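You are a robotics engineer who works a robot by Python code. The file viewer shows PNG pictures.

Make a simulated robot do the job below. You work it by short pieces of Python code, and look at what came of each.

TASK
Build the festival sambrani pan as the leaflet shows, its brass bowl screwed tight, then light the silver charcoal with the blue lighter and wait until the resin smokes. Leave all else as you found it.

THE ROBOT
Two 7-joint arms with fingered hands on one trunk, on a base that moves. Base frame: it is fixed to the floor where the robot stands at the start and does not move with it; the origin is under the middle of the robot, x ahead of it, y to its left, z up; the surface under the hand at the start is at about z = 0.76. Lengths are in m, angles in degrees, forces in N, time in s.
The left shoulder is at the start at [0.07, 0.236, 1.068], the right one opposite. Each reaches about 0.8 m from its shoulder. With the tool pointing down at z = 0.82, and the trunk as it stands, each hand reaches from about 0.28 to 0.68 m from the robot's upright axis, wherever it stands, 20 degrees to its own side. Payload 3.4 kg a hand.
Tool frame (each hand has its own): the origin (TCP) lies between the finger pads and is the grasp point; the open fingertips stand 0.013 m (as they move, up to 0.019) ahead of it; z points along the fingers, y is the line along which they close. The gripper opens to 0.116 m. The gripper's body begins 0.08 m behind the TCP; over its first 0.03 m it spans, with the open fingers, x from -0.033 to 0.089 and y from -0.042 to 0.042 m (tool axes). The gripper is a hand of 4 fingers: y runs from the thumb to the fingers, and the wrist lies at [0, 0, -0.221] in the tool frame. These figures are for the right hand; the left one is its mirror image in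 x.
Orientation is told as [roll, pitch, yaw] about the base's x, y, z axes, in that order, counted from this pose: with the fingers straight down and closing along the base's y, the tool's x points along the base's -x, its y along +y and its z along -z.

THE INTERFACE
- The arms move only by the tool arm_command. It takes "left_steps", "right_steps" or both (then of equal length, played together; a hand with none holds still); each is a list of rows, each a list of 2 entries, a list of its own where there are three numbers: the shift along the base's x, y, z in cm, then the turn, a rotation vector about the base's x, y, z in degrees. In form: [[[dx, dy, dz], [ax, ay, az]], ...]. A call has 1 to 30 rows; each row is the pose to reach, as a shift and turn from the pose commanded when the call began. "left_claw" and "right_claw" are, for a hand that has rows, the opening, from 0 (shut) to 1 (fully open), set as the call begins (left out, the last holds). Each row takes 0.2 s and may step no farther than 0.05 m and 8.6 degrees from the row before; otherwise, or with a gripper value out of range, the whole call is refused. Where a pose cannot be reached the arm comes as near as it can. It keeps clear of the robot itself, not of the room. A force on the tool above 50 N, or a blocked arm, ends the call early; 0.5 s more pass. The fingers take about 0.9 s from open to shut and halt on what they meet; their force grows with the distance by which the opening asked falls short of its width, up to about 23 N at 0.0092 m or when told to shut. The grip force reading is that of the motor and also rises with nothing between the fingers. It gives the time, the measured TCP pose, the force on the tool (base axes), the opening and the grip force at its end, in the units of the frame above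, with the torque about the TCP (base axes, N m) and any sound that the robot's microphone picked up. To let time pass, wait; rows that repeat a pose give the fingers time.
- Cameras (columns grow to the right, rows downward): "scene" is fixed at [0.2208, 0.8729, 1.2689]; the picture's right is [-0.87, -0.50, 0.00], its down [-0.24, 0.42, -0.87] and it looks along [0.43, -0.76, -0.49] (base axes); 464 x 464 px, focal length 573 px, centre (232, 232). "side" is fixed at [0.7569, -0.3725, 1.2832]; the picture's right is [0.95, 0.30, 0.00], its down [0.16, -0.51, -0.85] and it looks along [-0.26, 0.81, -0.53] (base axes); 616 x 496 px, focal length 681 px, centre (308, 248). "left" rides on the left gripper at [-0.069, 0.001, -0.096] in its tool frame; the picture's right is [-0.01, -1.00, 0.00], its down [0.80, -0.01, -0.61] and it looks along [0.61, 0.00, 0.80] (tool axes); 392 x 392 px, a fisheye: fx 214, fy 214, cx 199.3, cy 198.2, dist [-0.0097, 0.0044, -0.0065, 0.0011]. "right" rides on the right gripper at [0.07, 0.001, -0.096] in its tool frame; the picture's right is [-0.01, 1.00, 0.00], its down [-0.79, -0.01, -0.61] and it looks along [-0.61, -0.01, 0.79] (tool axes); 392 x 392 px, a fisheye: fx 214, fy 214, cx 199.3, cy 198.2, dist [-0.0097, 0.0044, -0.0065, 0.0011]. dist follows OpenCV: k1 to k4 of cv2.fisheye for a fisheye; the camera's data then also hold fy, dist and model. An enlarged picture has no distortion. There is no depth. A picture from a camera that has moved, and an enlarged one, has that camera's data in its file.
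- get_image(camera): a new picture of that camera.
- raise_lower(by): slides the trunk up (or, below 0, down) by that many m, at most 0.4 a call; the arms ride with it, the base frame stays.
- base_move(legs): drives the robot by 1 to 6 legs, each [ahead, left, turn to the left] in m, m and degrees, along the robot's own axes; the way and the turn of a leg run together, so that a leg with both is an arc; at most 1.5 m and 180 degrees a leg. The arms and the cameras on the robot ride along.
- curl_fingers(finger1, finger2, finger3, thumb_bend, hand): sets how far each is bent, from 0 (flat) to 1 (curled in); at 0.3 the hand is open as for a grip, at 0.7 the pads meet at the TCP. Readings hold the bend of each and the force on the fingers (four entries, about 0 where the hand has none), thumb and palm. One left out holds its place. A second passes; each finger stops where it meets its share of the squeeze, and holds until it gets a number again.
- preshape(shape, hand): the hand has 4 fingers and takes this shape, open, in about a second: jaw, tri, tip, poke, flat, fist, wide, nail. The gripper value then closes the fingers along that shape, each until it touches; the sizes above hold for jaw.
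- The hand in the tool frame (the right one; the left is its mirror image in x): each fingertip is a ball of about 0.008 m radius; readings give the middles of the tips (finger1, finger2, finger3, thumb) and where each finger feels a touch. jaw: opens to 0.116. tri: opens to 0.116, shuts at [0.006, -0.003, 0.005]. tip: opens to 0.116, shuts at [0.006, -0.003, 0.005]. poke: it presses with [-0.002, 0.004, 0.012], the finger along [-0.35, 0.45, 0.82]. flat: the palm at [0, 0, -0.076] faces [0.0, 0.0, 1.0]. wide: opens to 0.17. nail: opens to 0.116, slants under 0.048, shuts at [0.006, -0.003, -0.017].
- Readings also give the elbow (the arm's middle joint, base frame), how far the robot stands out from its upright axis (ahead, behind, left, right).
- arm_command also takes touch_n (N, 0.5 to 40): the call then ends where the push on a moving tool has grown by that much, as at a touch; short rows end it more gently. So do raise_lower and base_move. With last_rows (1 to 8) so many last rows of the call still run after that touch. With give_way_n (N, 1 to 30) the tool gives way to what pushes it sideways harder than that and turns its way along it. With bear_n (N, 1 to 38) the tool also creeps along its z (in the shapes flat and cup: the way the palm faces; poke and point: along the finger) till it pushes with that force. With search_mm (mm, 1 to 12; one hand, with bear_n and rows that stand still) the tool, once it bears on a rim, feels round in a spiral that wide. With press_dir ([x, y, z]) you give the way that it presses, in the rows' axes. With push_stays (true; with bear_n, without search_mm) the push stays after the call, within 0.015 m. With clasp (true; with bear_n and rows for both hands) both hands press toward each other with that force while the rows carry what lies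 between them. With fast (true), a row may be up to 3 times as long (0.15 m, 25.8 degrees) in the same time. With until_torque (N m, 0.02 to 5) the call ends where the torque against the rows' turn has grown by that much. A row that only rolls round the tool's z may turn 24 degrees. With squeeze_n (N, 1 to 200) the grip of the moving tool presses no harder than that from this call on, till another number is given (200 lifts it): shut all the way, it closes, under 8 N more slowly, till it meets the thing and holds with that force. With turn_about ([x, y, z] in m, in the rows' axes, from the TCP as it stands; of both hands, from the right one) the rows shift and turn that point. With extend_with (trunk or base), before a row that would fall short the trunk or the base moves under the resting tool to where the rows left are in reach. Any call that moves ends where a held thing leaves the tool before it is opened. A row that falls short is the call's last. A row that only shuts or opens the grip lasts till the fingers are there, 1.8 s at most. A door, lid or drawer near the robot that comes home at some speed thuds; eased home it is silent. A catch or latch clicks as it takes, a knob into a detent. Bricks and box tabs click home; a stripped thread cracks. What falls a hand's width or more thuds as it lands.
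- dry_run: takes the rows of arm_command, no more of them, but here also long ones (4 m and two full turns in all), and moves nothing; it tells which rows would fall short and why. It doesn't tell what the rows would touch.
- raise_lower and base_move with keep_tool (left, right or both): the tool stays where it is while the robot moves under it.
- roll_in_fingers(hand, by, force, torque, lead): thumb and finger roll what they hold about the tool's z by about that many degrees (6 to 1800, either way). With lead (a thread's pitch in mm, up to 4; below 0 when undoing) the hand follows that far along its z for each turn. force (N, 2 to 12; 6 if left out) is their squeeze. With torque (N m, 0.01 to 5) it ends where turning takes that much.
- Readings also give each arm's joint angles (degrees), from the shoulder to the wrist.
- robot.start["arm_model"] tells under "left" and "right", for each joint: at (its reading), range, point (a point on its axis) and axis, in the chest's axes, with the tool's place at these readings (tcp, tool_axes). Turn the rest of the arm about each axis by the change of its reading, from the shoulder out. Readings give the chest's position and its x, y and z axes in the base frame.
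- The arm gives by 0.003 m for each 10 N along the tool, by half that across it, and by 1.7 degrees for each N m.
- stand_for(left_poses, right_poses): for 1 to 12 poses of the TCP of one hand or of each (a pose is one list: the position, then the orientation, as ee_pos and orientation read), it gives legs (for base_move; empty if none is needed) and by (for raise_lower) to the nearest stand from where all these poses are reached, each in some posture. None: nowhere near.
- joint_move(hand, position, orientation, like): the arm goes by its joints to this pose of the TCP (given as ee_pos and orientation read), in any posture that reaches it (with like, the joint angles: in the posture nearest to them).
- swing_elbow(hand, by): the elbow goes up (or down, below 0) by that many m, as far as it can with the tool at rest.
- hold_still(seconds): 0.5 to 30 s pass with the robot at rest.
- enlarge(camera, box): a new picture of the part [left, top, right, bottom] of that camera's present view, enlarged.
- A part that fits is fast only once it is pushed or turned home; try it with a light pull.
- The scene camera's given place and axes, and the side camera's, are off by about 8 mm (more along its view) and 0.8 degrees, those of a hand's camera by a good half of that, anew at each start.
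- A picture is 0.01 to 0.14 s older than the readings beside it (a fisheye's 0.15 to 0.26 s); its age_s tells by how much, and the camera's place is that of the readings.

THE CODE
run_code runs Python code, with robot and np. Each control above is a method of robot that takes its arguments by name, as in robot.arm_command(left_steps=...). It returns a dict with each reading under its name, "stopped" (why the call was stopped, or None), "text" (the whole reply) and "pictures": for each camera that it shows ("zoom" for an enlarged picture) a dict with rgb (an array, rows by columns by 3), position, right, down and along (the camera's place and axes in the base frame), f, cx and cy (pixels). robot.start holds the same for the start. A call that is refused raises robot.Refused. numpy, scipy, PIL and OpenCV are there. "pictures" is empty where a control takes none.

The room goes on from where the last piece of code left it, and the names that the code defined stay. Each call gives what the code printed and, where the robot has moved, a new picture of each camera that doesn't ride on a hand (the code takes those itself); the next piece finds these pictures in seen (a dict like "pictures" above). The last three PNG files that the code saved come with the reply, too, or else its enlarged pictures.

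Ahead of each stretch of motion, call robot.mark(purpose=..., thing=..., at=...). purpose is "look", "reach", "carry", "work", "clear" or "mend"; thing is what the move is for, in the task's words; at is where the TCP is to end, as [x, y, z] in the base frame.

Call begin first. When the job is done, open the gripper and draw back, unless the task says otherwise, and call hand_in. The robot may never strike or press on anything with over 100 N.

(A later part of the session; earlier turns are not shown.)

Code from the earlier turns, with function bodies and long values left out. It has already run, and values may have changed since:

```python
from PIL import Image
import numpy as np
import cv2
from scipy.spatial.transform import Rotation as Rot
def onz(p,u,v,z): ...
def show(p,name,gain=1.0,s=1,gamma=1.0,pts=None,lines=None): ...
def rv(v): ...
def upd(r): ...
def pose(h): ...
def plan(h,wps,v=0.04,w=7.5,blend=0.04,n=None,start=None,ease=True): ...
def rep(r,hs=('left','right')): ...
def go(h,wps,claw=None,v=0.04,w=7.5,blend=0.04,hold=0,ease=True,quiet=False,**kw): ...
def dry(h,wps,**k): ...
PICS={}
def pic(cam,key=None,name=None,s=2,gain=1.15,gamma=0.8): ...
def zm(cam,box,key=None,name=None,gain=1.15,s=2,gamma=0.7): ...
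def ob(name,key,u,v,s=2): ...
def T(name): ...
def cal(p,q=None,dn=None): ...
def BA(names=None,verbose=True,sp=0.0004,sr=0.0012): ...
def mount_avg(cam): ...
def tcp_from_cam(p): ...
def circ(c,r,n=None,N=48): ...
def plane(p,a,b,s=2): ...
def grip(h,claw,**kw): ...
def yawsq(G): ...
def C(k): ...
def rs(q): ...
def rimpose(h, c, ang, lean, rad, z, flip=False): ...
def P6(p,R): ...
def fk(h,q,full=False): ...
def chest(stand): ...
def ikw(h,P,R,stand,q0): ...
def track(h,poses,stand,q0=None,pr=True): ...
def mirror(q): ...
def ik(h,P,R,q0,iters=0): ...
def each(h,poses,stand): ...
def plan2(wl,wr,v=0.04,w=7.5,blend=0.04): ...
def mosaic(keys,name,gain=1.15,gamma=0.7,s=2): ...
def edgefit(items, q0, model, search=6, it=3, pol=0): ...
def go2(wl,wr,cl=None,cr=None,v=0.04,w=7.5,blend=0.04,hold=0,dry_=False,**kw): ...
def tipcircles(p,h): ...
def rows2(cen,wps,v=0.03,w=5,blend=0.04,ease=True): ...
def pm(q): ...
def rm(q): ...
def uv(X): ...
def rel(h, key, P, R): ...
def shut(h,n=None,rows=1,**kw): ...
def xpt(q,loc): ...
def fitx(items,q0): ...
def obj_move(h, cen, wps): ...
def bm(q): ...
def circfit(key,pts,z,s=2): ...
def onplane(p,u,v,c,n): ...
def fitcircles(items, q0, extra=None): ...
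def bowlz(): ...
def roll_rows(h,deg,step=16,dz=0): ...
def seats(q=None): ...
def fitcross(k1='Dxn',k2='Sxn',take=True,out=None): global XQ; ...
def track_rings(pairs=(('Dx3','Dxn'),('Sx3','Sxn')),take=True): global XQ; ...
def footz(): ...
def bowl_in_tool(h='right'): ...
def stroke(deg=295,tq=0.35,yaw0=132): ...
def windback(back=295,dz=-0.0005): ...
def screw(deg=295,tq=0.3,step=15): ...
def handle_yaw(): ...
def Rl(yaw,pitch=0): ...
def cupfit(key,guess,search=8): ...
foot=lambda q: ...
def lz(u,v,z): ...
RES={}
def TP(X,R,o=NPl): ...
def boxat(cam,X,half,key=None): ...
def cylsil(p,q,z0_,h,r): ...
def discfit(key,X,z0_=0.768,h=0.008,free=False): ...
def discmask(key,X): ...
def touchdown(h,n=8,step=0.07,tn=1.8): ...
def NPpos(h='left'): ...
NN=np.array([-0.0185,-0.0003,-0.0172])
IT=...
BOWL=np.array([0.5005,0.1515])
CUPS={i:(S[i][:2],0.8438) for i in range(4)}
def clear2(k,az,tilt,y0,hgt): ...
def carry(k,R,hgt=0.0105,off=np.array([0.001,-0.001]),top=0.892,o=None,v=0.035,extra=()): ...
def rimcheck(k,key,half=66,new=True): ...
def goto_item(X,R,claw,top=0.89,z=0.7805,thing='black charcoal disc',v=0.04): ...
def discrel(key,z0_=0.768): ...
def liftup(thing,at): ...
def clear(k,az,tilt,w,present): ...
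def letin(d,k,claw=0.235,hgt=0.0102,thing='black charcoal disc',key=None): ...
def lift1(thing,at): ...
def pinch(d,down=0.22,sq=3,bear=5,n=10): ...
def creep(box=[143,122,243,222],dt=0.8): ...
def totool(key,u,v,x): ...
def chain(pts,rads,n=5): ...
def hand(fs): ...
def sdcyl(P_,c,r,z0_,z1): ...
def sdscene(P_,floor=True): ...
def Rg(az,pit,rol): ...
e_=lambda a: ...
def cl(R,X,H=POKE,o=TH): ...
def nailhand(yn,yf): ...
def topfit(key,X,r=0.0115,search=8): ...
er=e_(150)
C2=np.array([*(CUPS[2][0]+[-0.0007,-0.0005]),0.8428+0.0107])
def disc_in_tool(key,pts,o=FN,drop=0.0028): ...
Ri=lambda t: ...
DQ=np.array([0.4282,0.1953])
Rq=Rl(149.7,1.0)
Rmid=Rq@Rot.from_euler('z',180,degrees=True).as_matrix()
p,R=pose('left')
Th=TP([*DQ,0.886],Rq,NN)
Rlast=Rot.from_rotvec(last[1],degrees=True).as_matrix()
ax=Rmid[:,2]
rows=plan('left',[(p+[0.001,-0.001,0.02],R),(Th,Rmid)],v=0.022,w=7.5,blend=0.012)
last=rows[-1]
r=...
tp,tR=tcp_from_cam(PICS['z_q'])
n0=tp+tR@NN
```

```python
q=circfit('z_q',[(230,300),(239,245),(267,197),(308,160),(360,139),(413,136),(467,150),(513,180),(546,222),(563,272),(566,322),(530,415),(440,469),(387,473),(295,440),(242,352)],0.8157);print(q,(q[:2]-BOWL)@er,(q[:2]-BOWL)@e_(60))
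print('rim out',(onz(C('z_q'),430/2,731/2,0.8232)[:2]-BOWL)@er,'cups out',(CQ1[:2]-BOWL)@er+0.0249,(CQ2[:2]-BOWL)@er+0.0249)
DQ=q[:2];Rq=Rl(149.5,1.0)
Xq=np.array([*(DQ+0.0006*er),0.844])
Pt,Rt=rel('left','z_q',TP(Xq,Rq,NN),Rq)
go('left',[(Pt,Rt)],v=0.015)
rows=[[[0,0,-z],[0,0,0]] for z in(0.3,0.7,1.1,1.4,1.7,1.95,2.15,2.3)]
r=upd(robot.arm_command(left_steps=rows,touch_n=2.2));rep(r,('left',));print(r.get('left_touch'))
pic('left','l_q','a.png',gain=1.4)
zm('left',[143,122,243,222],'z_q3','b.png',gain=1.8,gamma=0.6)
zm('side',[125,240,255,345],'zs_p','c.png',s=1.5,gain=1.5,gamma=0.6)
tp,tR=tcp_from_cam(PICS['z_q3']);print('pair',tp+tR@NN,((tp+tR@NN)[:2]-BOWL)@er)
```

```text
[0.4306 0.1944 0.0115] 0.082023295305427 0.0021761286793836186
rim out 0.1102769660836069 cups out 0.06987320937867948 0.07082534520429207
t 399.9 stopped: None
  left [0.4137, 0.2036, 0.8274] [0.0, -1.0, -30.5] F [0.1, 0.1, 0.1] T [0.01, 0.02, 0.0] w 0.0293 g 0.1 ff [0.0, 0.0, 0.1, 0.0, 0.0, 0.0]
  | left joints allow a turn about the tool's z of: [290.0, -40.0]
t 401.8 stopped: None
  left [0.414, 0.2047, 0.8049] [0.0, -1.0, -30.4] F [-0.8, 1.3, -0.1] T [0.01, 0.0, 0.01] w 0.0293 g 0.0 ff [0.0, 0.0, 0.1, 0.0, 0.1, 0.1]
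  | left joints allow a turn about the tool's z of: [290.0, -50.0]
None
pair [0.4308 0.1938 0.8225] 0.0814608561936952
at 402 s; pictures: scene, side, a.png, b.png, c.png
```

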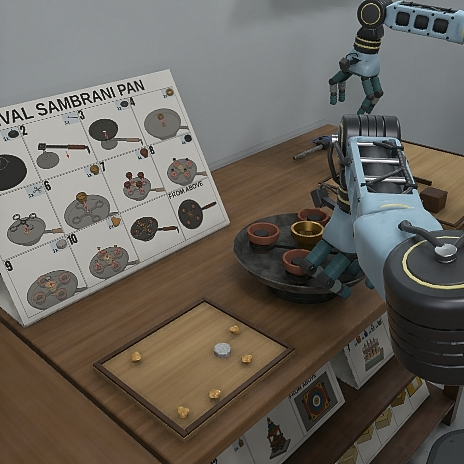

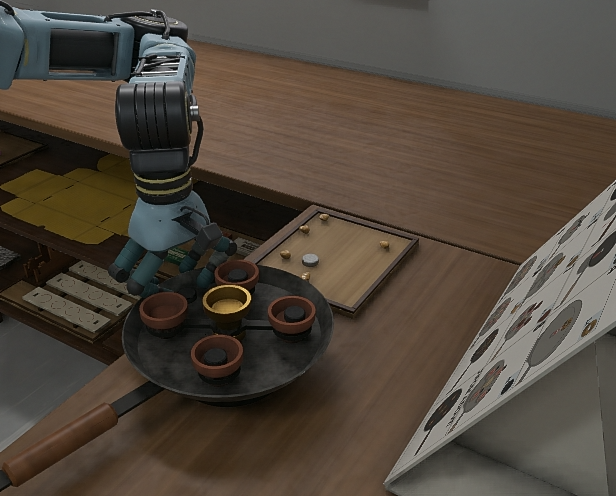

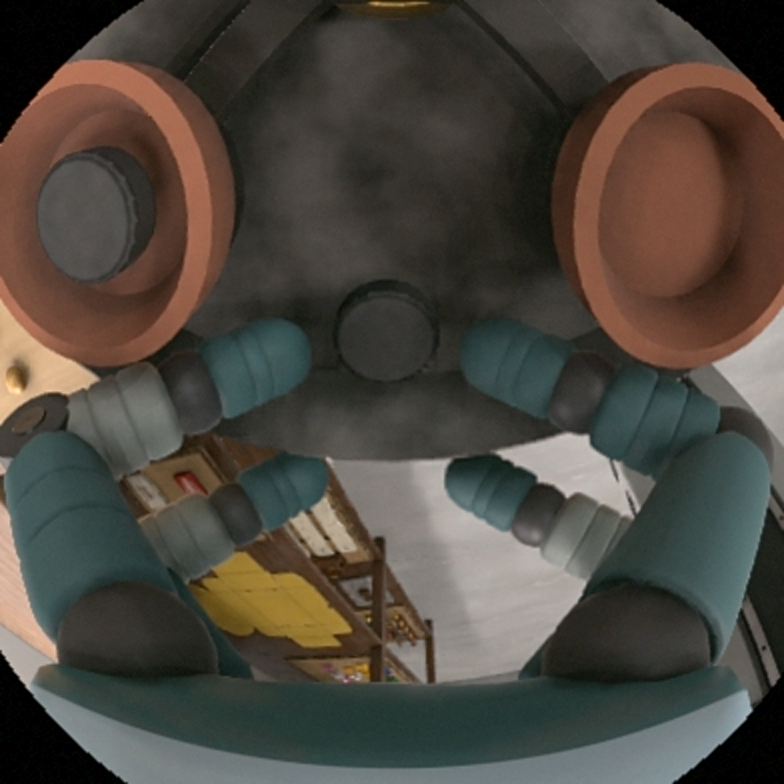

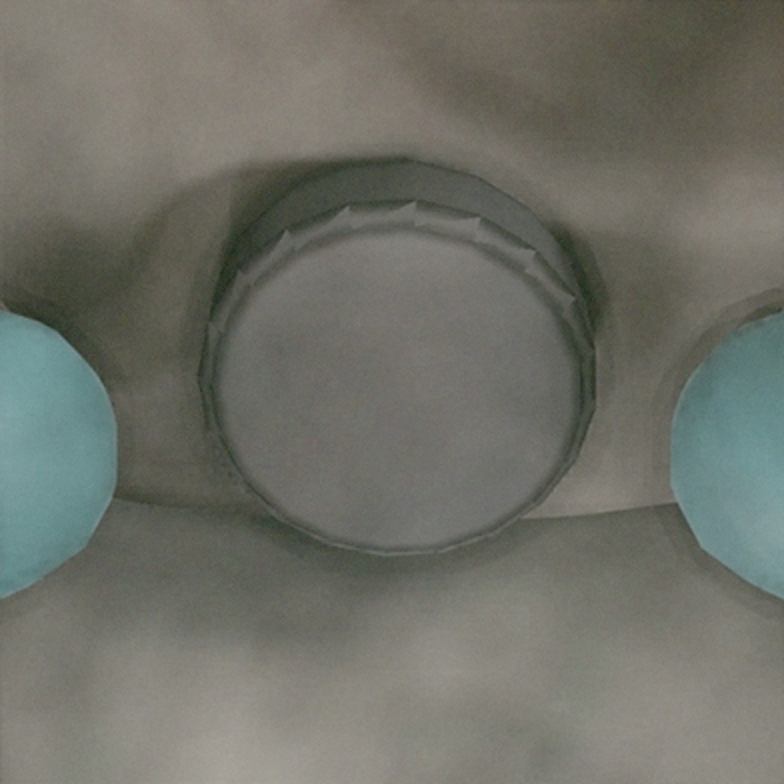

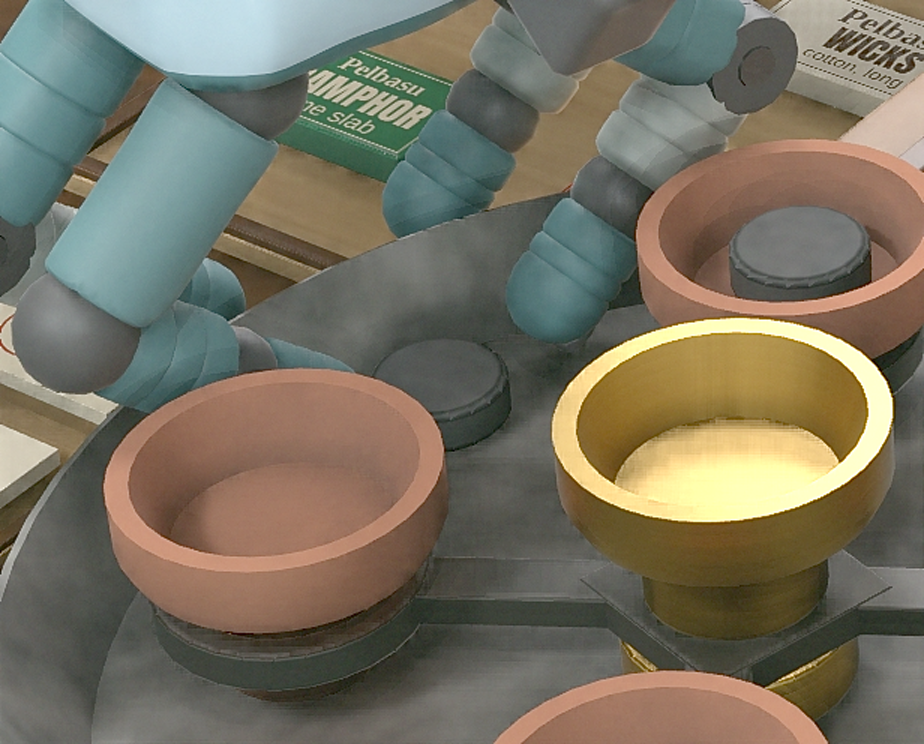

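```python
r=upd(robot.arm_command(left_steps=[[[0,0,-0.25],[0,0,0]],[[0,0,-0.4],[0,0,0]],[[0,0,-0.4],[0,0,0]]],bear_n=4));rep(r,('left',));print(r.get('left_touch'))
ff=r['left_finger forces'];k=0
while min(ff[0],ff[4])<1.0 and ff[0]+ff[4]<6 and k<3:
    r=upd(robot.arm_command(left_steps=[[[0,0,-0.06],[0,0,0]]]*2,bear_n=4));rep(r,('left',));ff=r['left_finger forces'];k+=1;print(r.get('left_touch'))
zm('left',[143,122,243,222],'z_q3','a.png',gain=1.8,gamma=0.6)
pic('left','l_q','b.png',gain=1.4)
print(NPpos())
```

```text
t 402.6 stopped: None
  left [0.4136, 0.2052, 0.8003] [0.0, -1.3, -30.4] F [-0.1, -0.4, 6.0] T [-0.03, -0.08, 0.03] w 0.0295 g 0.2 ff [2.7, 0.0, 0.1, 0.1, 3.5, 0.0]
  | left joints allow a turn about the tool's z of: [290.0, -50.0]
[[-0.0131, 0.0212, -0.0077], None, None, [-0.0143, -0.0211, -0.0075]]
[0.4292 0.1957 0.8187]
at 403 s; pictures: scene, side, a.png, b.png
```

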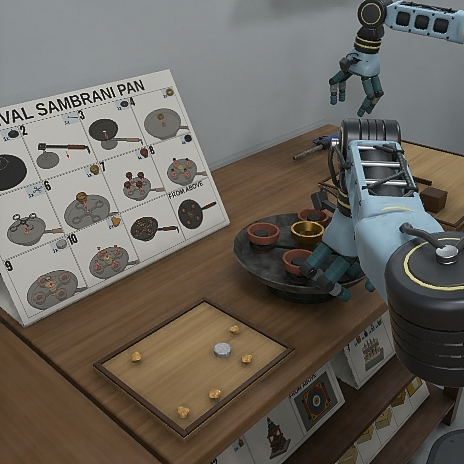

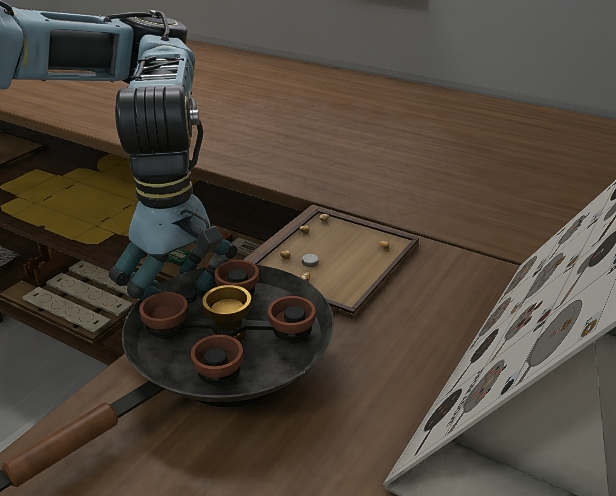

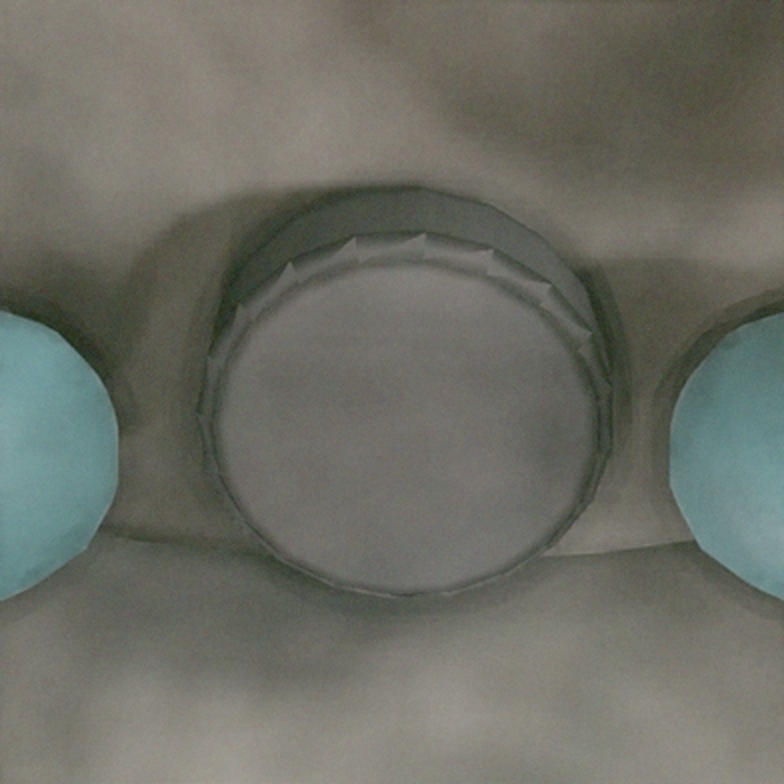

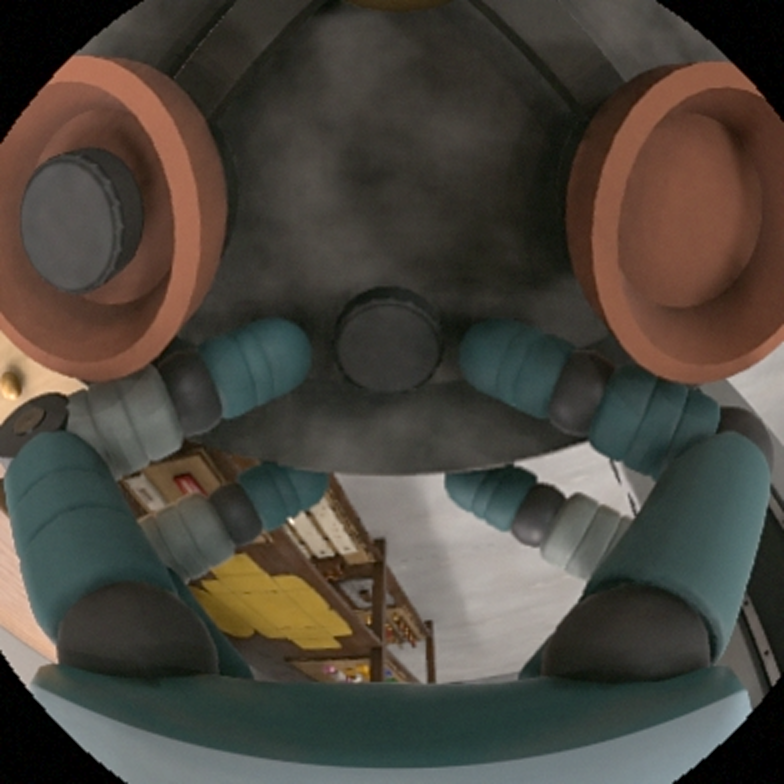

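```python
D2=(CQ2[:2]-DQ)-0.001*er;zf=0.8535-0.8165
path=[(0.001,0,0.006),(0.0035,0,0.019),(0.004,0.03,0.035),(0.003,0.3,0.046),(0.0015,0.7,0.048),(0,0.96,0.044),(0,1,zf)]
rows=[[[*((er*o+D2*t)*100),z*100],[0,0,0]] for o,t,z in path]
r=upd(robot.arm_command(left_steps=[[[0,0,-0.01*(i+1)],[0,0,0]] for i in range(5)],left_claw=0.14,squeeze_n=5,bear_n=4))
t=r['left_fingertips'];log=[(r['time_s'],t,r['left_finger forces'],r.get('left_touch'))]
if t[0][1]-t[3][1]<0.0365:
    robot.mark(purpose='carry',thing='black charcoal disc',at=list(TP(C2,Rq,NN)))
    r=upd(robot.arm_command(left_steps=rows));log.append((r['time_s'],r['left_fingertips'],r['left_finger forces'],r.get('left_touch'),r['stopped']))
for l in log: print(l)
zm('left',[126,110,258,242],'z_q7','b.png',gain=1.5,gamma=0.7)
zm('side',[115,265,215,345],'zs_p','c.png',s=1.5,gain=1.4,gamma=0.7)
```

```text
(404.0, [[-0.0181, 0.0183, -0.0189], [0.0193, 0.0138, -0.0192], [0.0194, -0.0135, -0.0197], [-0.0189, -0.0169, -0.0187]], [4.8, 0.0, 0.1, 0.0, 5.9, 0.1], [[-0.0179, 0.0135, -0.0156], None, None, [-0.0161, -0.0121, -0.0148]])
(406.0, [[-0.0191, 0.0179, -0.0171], [0.0193, 0.0154, -0.0176], [0.0192, -0.0155, -0.0177], [-0.0194, -0.0171, -0.0167]], [2.2, 0.1, 0.0, 0.0, 2.1, 0.0], [[-0.0205, 0.0124, -0.0147], None, None, [-0.0178, -0.0114, -0.016]], None)
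at 407 s; pictures: scene, side, b.png, c.png
```

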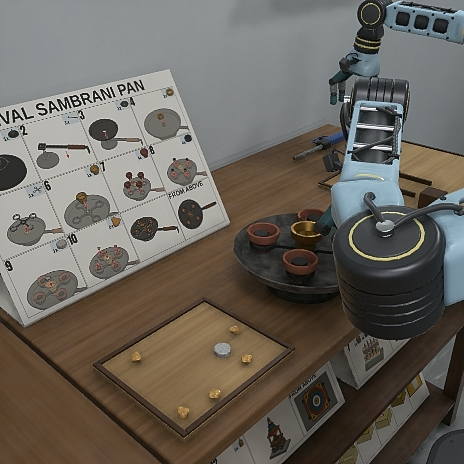

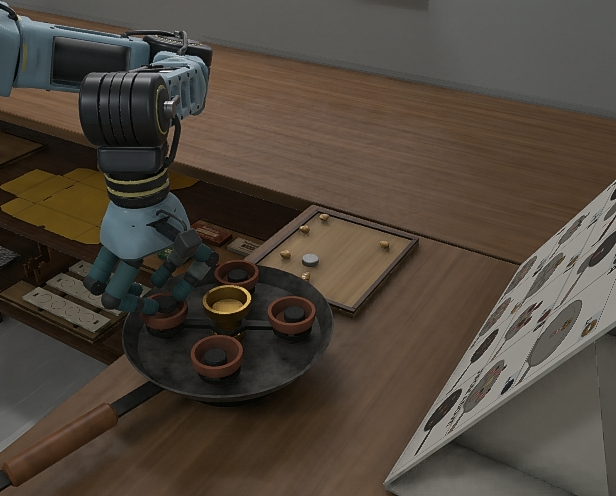

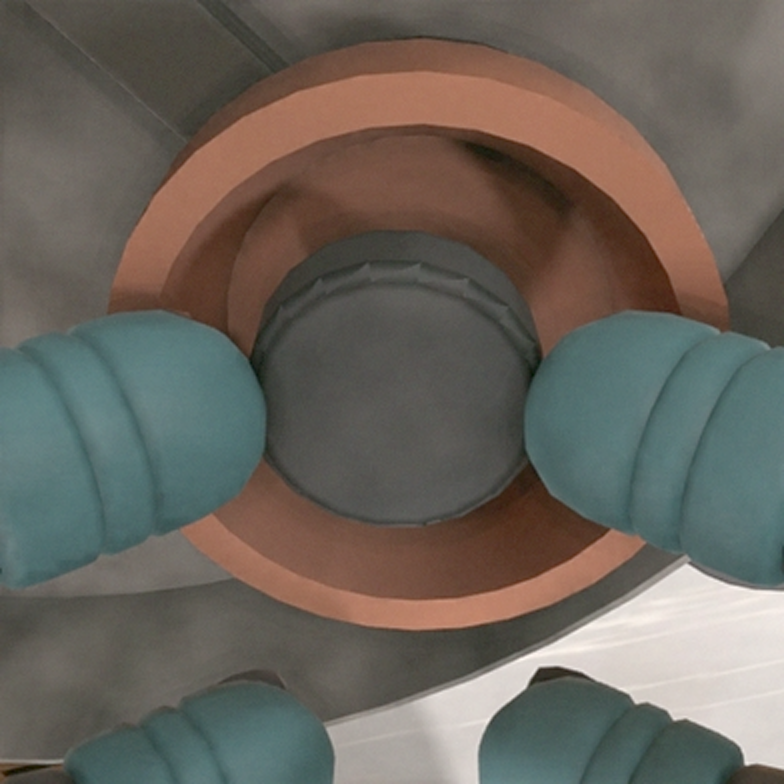

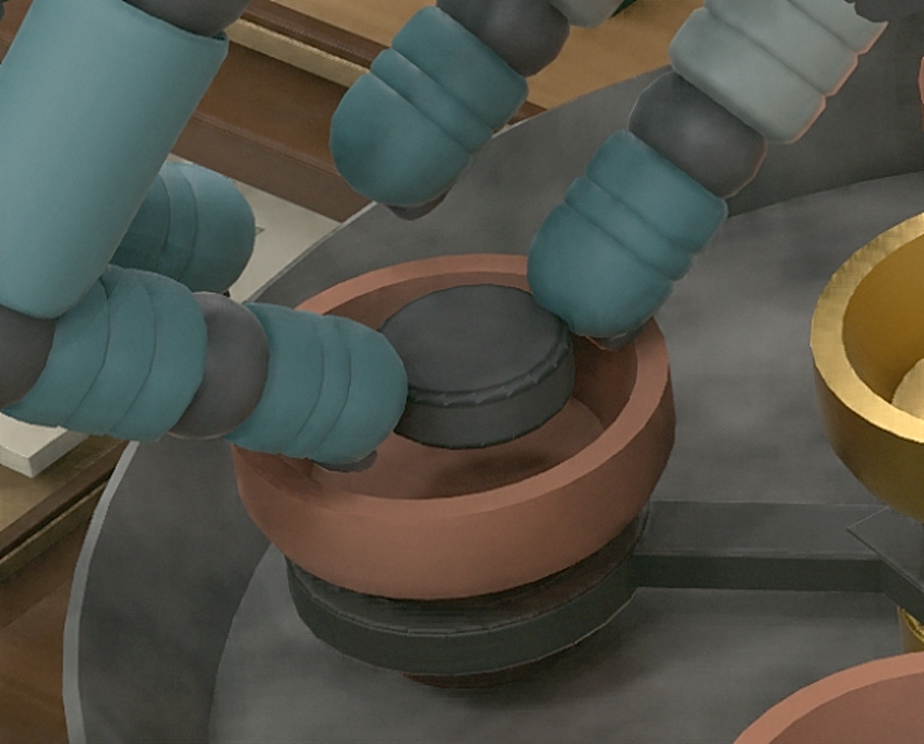

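```python
sh=0.0016*e_(240)+0.0005*er
r=upd(robot.arm_command(left_steps=[[[*(sh*100),0.03],[0,0,0]]]))
robot.mark(purpose='clear',thing='black charcoal disc',at=list(pose('left')[0]+[0,0,0.035]))
r=grip('left',0.225)
zm('left',[126,110,258,242],'z_q7','b.png',gain=1.5,gamma=0.7)
zm('side',[115,240,335,400],'zs_p','c.png',s=1.5,gain=1.4,gamma=0.7)
# the resin lumps from earlier hand pictures
ims=[]
for k in RES:
    row=[]
    for key in ['c_a']:
        pass
for k in RES:
    X=np.array([*IT[k][0],0.774])
    a=zm('scene',boxat('scene',X,13),'rs_'+k);b=zm('side',boxat('side',X,13),'rd_'+k)
    ims.append(np.vstack([cv2.resize(np.asarray(a['rgb']),(300,300)),cv2.resize(np.asarray(b['rgb']),(372,300))[:,36:336]]))
Image.fromarray(np.clip(255*(np.hstack(ims)/255.)**0.7*1.15,0,255).astype(np.uint8)).save('a.png')
```

```text
t 408.7 stopped: None
  left [0.4205, 0.1427, 0.8342] [0.0, -1.2, -30.3] F [-0.3, 0.0, 0.9] T [-0.02, -0.03, -0.02] w 0.0257 g 0.0 ff [0.1, 0.0, 0.0, 0.1, 0.1, 0.1]
  | left joints allow a turn about the tool's z of: [300.0, -40.0]
  tips [[-0.0187, 0.0209, -0.017], [0.0196, 0.0201, -0.0181], [0.0196, -0.0198, -0.0182], [-0.0187, -0.0207, -0.0165]]
at 409 s; pictures: scene, side, b.png, c.png, a.png
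```

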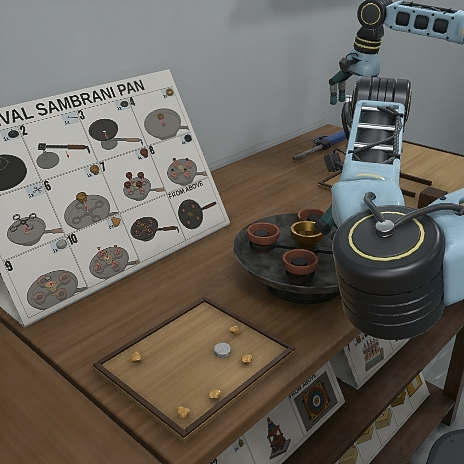

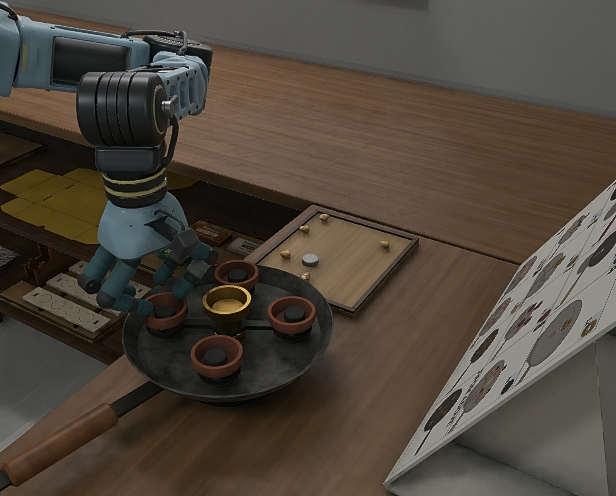

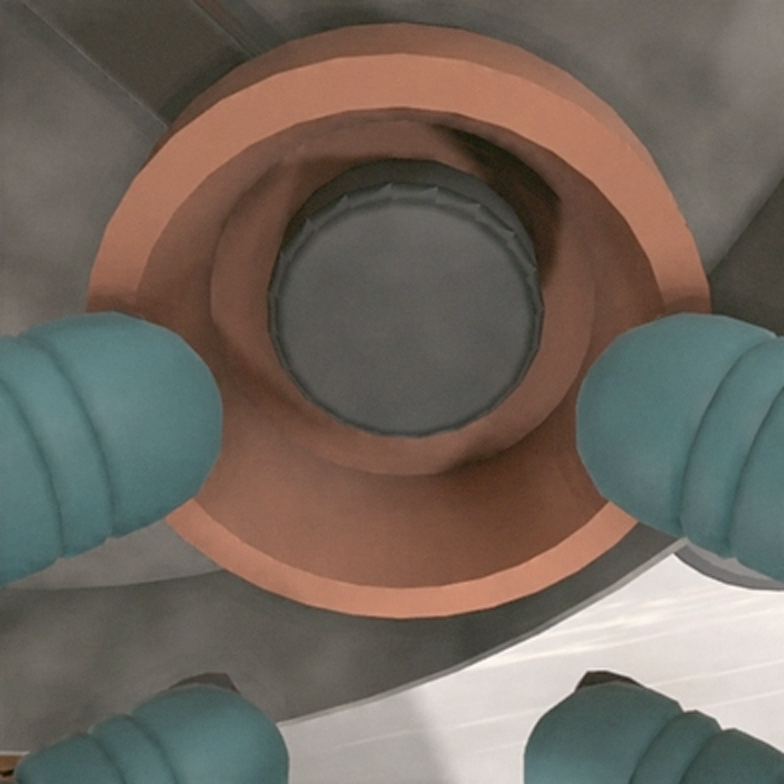

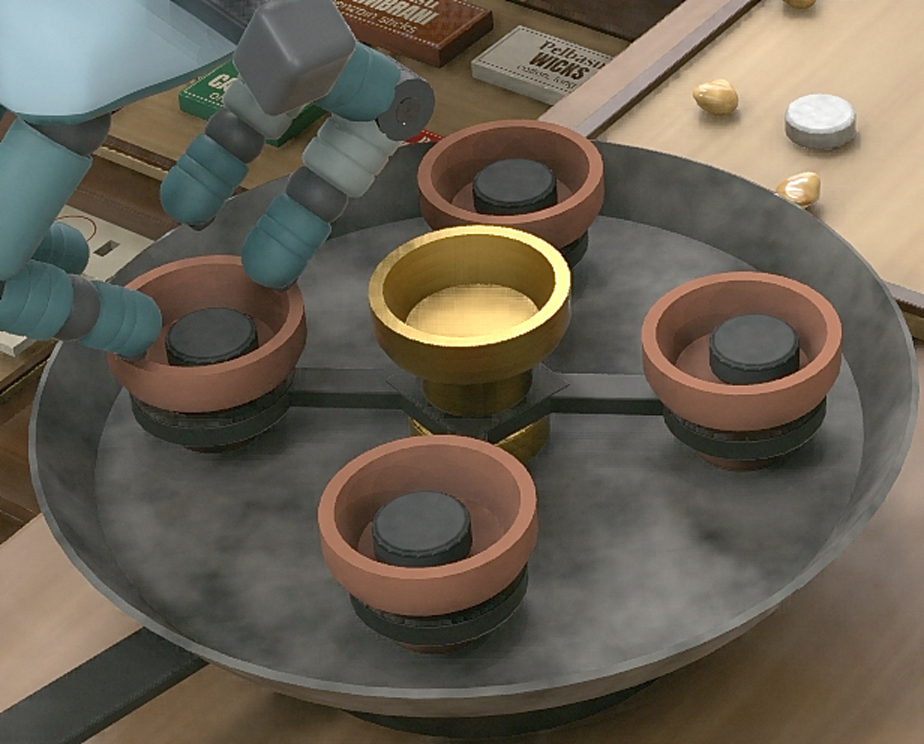

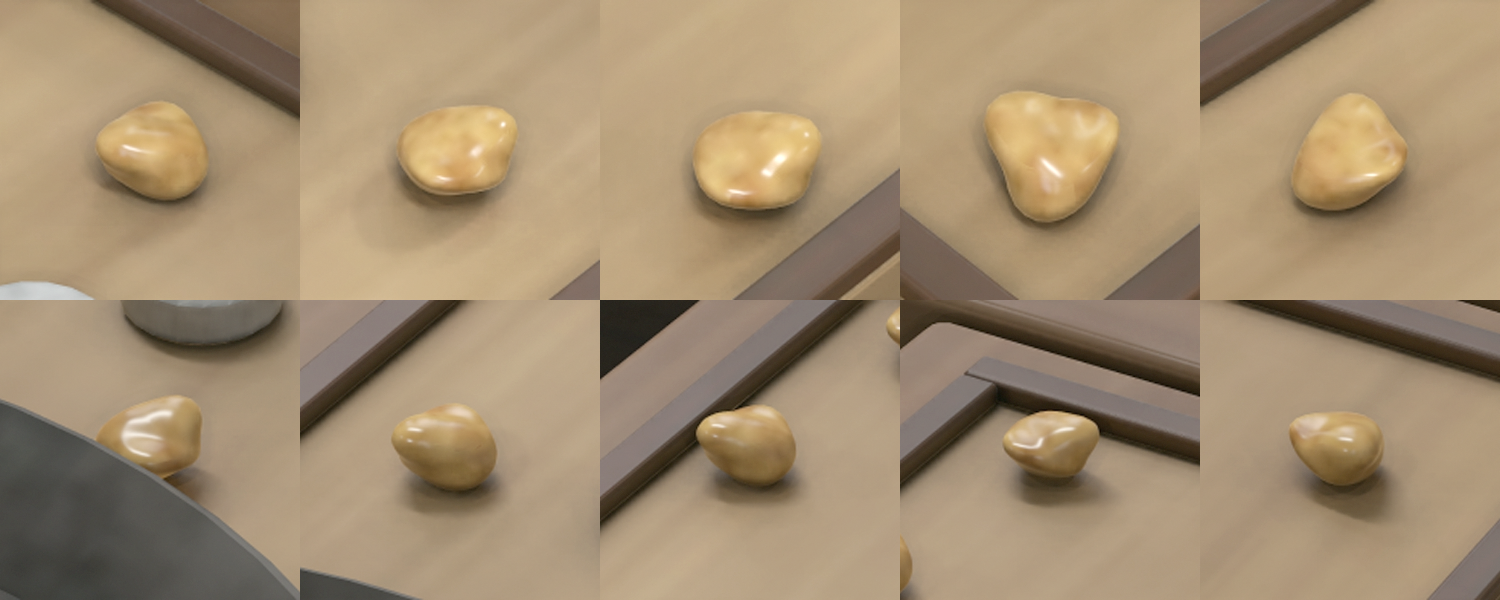

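```python
Rk=Rl(45,-1.5)
p,Ra=pose('left');n0=p+Ra@NN
X=np.array([*(IT['ag'][0]+[0.0007,0]),0.7803])
robot.mark(purpose='reach',thing='silver charcoal',at=list(TP(X-[0,0,0.003],Rk,NN)))
Ra1=Rl(143,0.5);Rb=Rl(62,-1.5)
r=go('left',[(p+[0,0,0.02],Ra),(TP(n0+[0.003,0.015,0.036],Ra1,NN),Ra1),(TP([0.515,0.345,0.875],Rb,NN),Rb),(TP(X+[0,0,0.03],Rk,NN),Rk),(TP(X,Rk,NN),Rk)],claw=0.26,blend=0.02,hold=1,w=8.3,squeeze_n=10)
d=discrel('z_ag')
pic('left',None,'c.png')
```

```text
t 412.5 stopped: None
  left [0.5373, 0.3782, 0.7636] [-0.3, 1.5, -134.9] F [-0.1, -0.1, 0.3] T [-0.01, -0.05, -0.02] w 0.0299 g 0.0 ff [0.1, 0.0, 0.0, 0.0, 0.0, 0.0]
  | left joints allow a turn about the tool's z of: [150.0, -190.0]
disc [0.5247 0.3658 0.0114 0.006 ] 0.86 tips [0.5247 0.3653 0.7799] disc-tips [-0.0001  0.0005]
at 412 s; pictures: scene, side, a.png, c.png
```

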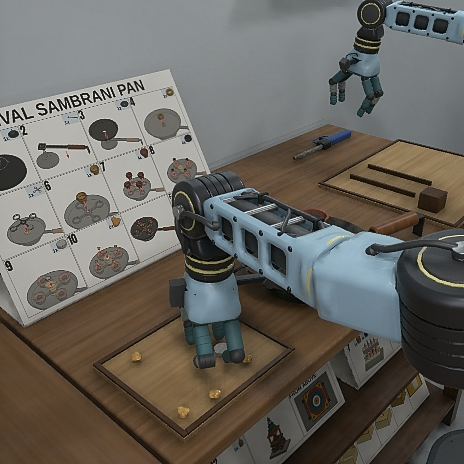

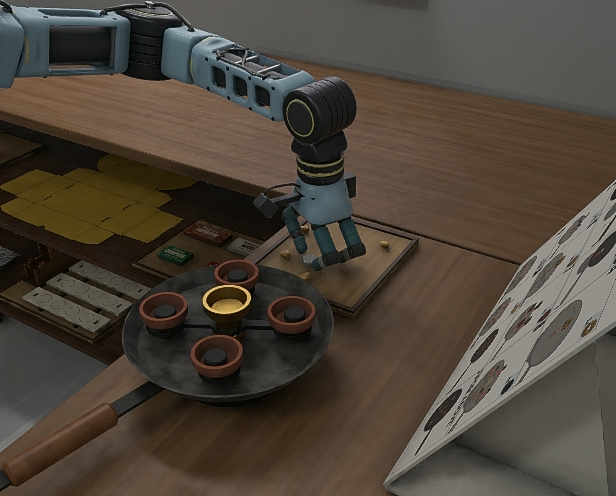

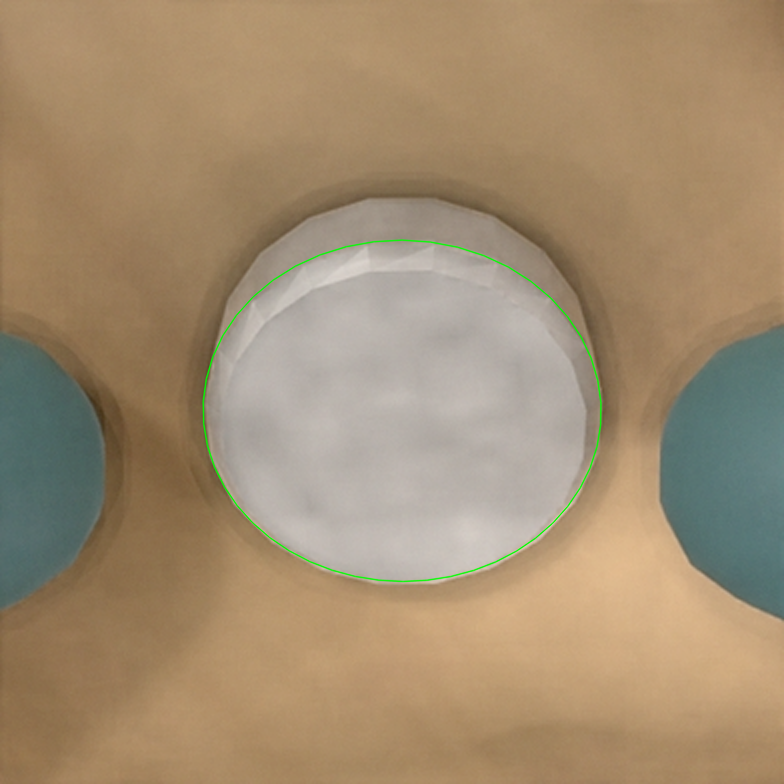

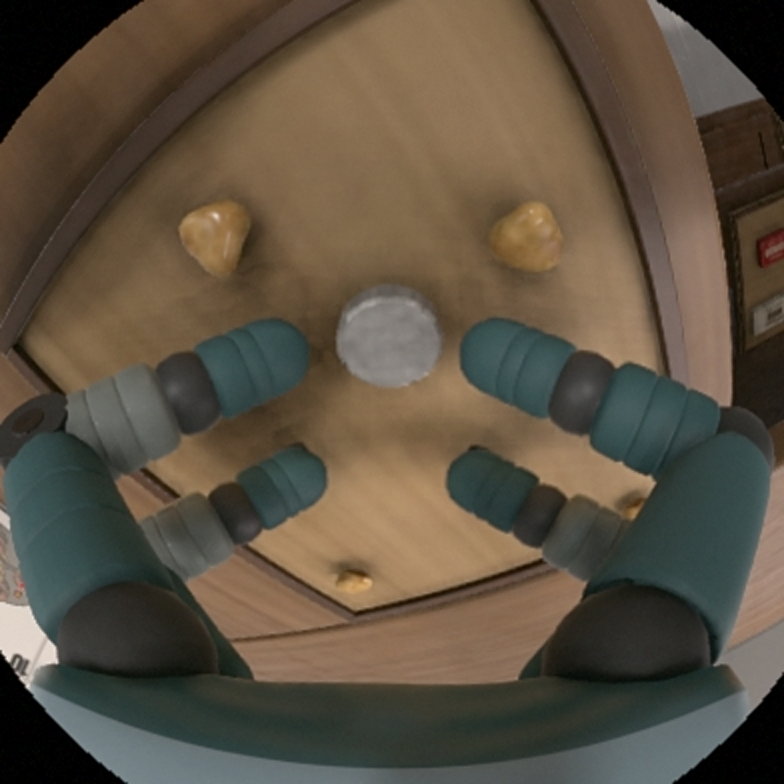

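```python
def press(d,down=0.22,bear=4,need=1.0):
    rows=[[[d[0]*100,d[1]*100,-down*0.6],[0,0,0]]]+[[[d[0]*100,d[1]*100,-down],[0,0,0]]]*2
    r=upd(robot.arm_command(left_steps=rows,bear_n=bear));rep(r,('left',))
    ff=r['left_finger forces'];k=0
    while min(ff[0],ff[4])<need and sum(ff[:5])<6 and k<3:
        r=upd(robot.arm_command(left_steps=[[[0,0,-0.06],[0,0,0]]]*2,bear_n=bear));rep(r,('left',));ff=r['left_finger forces'];k+=1
    return r
def carryrows(X,R,top,v=0.04,sag=0.0015,w=8):
    p,Ra=pose('left');p=p-[0,0,sag];n0=p+Ra@NN
    Rm=lambda t:Rot.from_rotvec(Rot.from_matrix(R@Ra.T).as_rotvec()*t).as_matrix()@Ra
    d=X[:2]-n0[:2];d/=np.linalg.norm(d);dist=np.linalg.norm(n0[:2]-BOWL)
    a=np.array([*(n0[:2]+d*np.clip(dist-0.185,0,0.08)),top-0.015]);b=np.array([*(X[:2]-d*0.008),top])
    wps=[(p+[0,0,0.02],Ra),(TP(a,Rm(0.25),NN),Rm(0.25)),(TP(b,R,NN),R),(TP(X,R,NN),R)]
    rows=plan('left',wps,v,w,0.02,start=(p,Ra))
    return [[[0,0,0.5],[0,0,0]]]+rows
Rc=Rl(40,-1.5);XB=np.array([*(BOWL+[0.001,-0.0014]),0.855+0.0108])
r=press(d*0.5)
rows=carryrows(XB,Rc,0.888);print(len(rows))
r=upd(robot.arm_command(left_steps=[[[0,0,-0.01*(i+1)],[0,0,0]] for i in range(5)],left_claw=0.14,squeeze_n=5,bear_n=4))
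t=r['left_fingertips'];ff=r['left_finger forces'];log=[(r['time_s'],t,ff,r.get('left_touch'))]
if t[0][1]-t[3][1]<0.0365 and min(ff[0],ff[4])>2.8:
    robot.mark(purpose='carry',thing='silver charcoal',at=list(TP(XB,Rc,NN)))
    r=upd(robot.arm_command(left_steps=rows));log.append((r['time_s'],r['left_fingertips'],r['left_finger forces'],r.get('left_touch'),r['stopped']))
for l in log: print(l)
zm('left',[126,110,258,242],'z_q7','b.png',gain=1.2,gamma=0.8)
zm('side',[175,255,275,335],'zs_p','c.png',s=1.5,gain=1.4,gamma=0.7)
```

```text
t 413.3 stopped: None
  left [0.5379, 0.3792, 0.76] [-0.2, 1.5, -134.9] F [0.6, 0.4, 4.1] T [-0.11, 0.05, 0.03] w 0.0299 g 0.1 ff [2.5, 0.0, 0.0, 0.1, 1.4, 0.0]
  | left joints allow a turn about the tool's z of: [150.0, -190.0]
11
(414.5, [[-0.0185, 0.0186, -0.0183], [0.0183, 0.0127, -0.0207], [0.0187, -0.0126, -0.0203], [-0.0198, -0.0164, -0.0192]], [4.6, 0.0, 0.1, 0.1, 5.2, 0.0], [[-0.0197, 0.0134, -0.0159], None, None, [-0.0192, -0.0116, -0.0145]])
(417.4, [[-0.0194, 0.0182, -0.0175], [0.0192, 0.0161, -0.0181], [0.0192, -0.0161, -0.0173], [-0.0191, -0.0157, -0.017]], [1.8, 0.0, 0.0, 0.1, 1.7, 0.0], [[-0.0192, 0.012, -0.0152], None, None, [-0.0177, -0.0097, -0.0152]], None)
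at 417 s; pictures: scene, side, b.png, c.png
```

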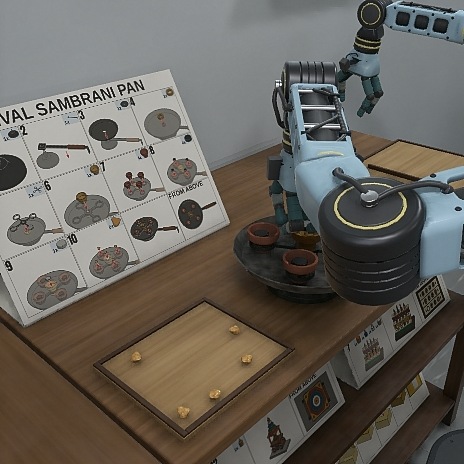

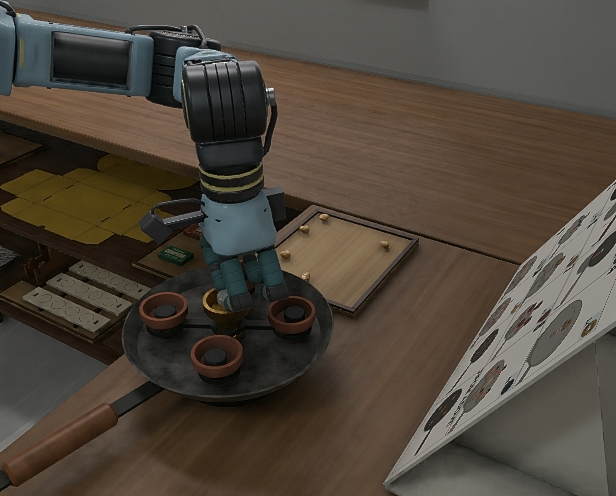

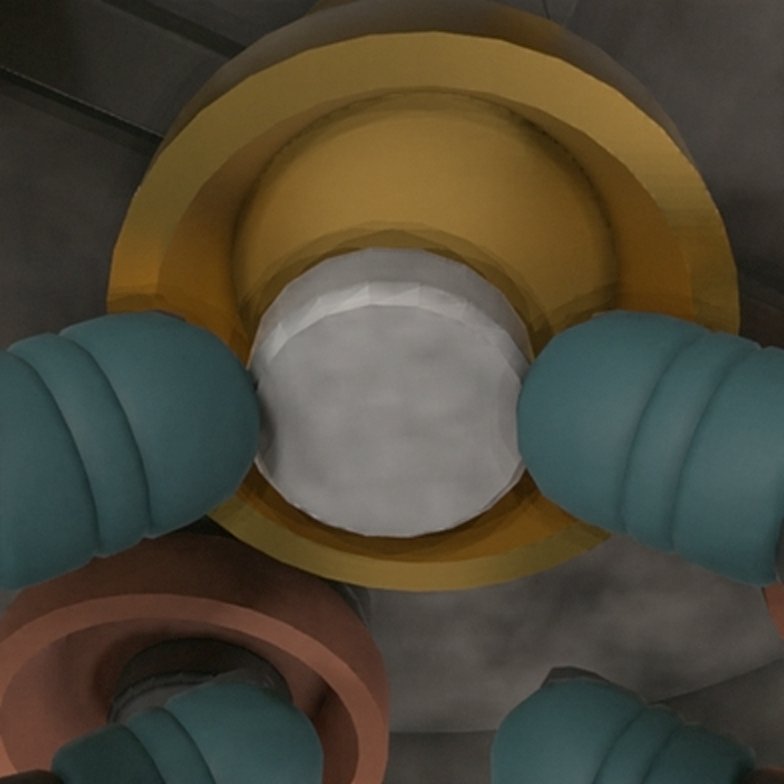

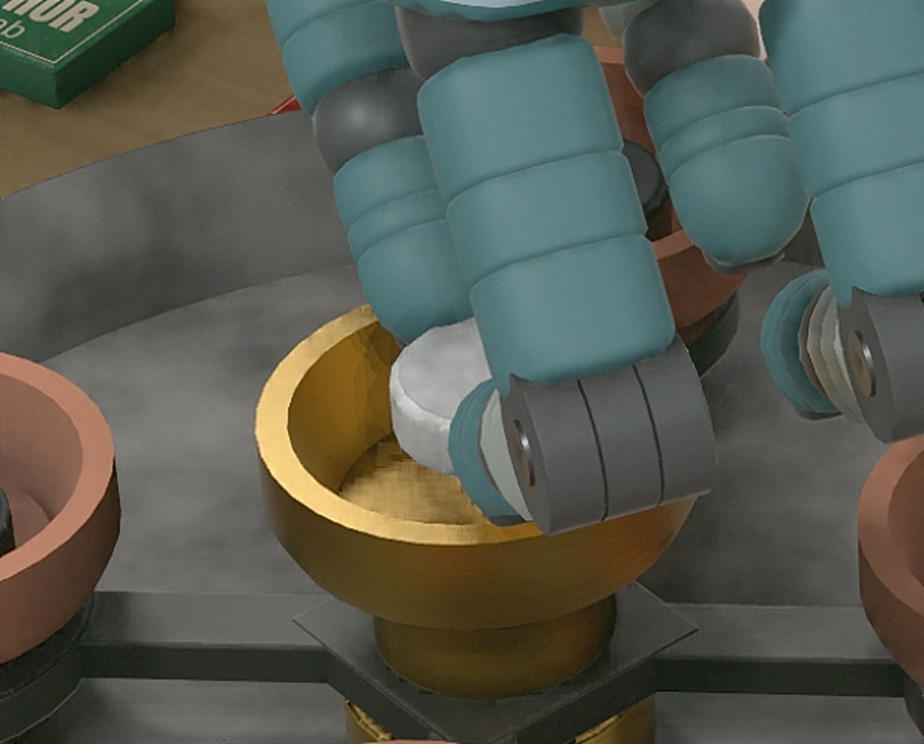

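```python
sh=0.0026*e_(130)+0.0026*e_(220)
r=upd(robot.arm_command(left_steps=[[[*(sh*100),0.08],[0,0,0]]]*2));rep(r,('left',))
zm('left',[126,110,258,242],'z_q6','a.png',gain=1.2,gamma=0.8)
robot.mark(purpose='clear',thing='silver charcoal',at=list(pose('left')[0]+[0,0,0.03]))
r=grip('left',0.225)
zm('left',[126,110,258,242],'z_q7','b.png',gain=1.2,gamma=0.8)
pic('left','l_b','c.png')
```

```text
t 418.1 stopped: None
  left [0.5126, 0.162, 0.8479] [0.1, 1.7, -139.9] F [0.1, -0.1, -0.3] T [0.0, 0.0, 0.0] w 0.0169 g 1.5 ff [1.8, 0.1, 0.0, 0.1, 1.7, 0.0]
  | left joints allow a turn about the tool's z of: [180.0, -160.0]
t 419.4 stopped: None
  left [0.5125, 0.1621, 0.8479] [0.2, 1.7, -139.9] F [-0.6, 1.0, 0.3] T [-0.02, -0.01, -0.01] w 0.026 g 0.1 ff [0.0, 0.0, 0.0, 0.1, 0.0, 0.1]
  | left joints allow a turn about the tool's z of: [180.0, -160.0]
  tips [[-0.0198, 0.0213, -0.0164], [0.0189, 0.0205, -0.0176], [0.0191, -0.0211, -0.0188], [-0.0193, -0.0209, -0.0169]]
at 420 s; pictures: scene, side, a.png, b.png, c.png
```

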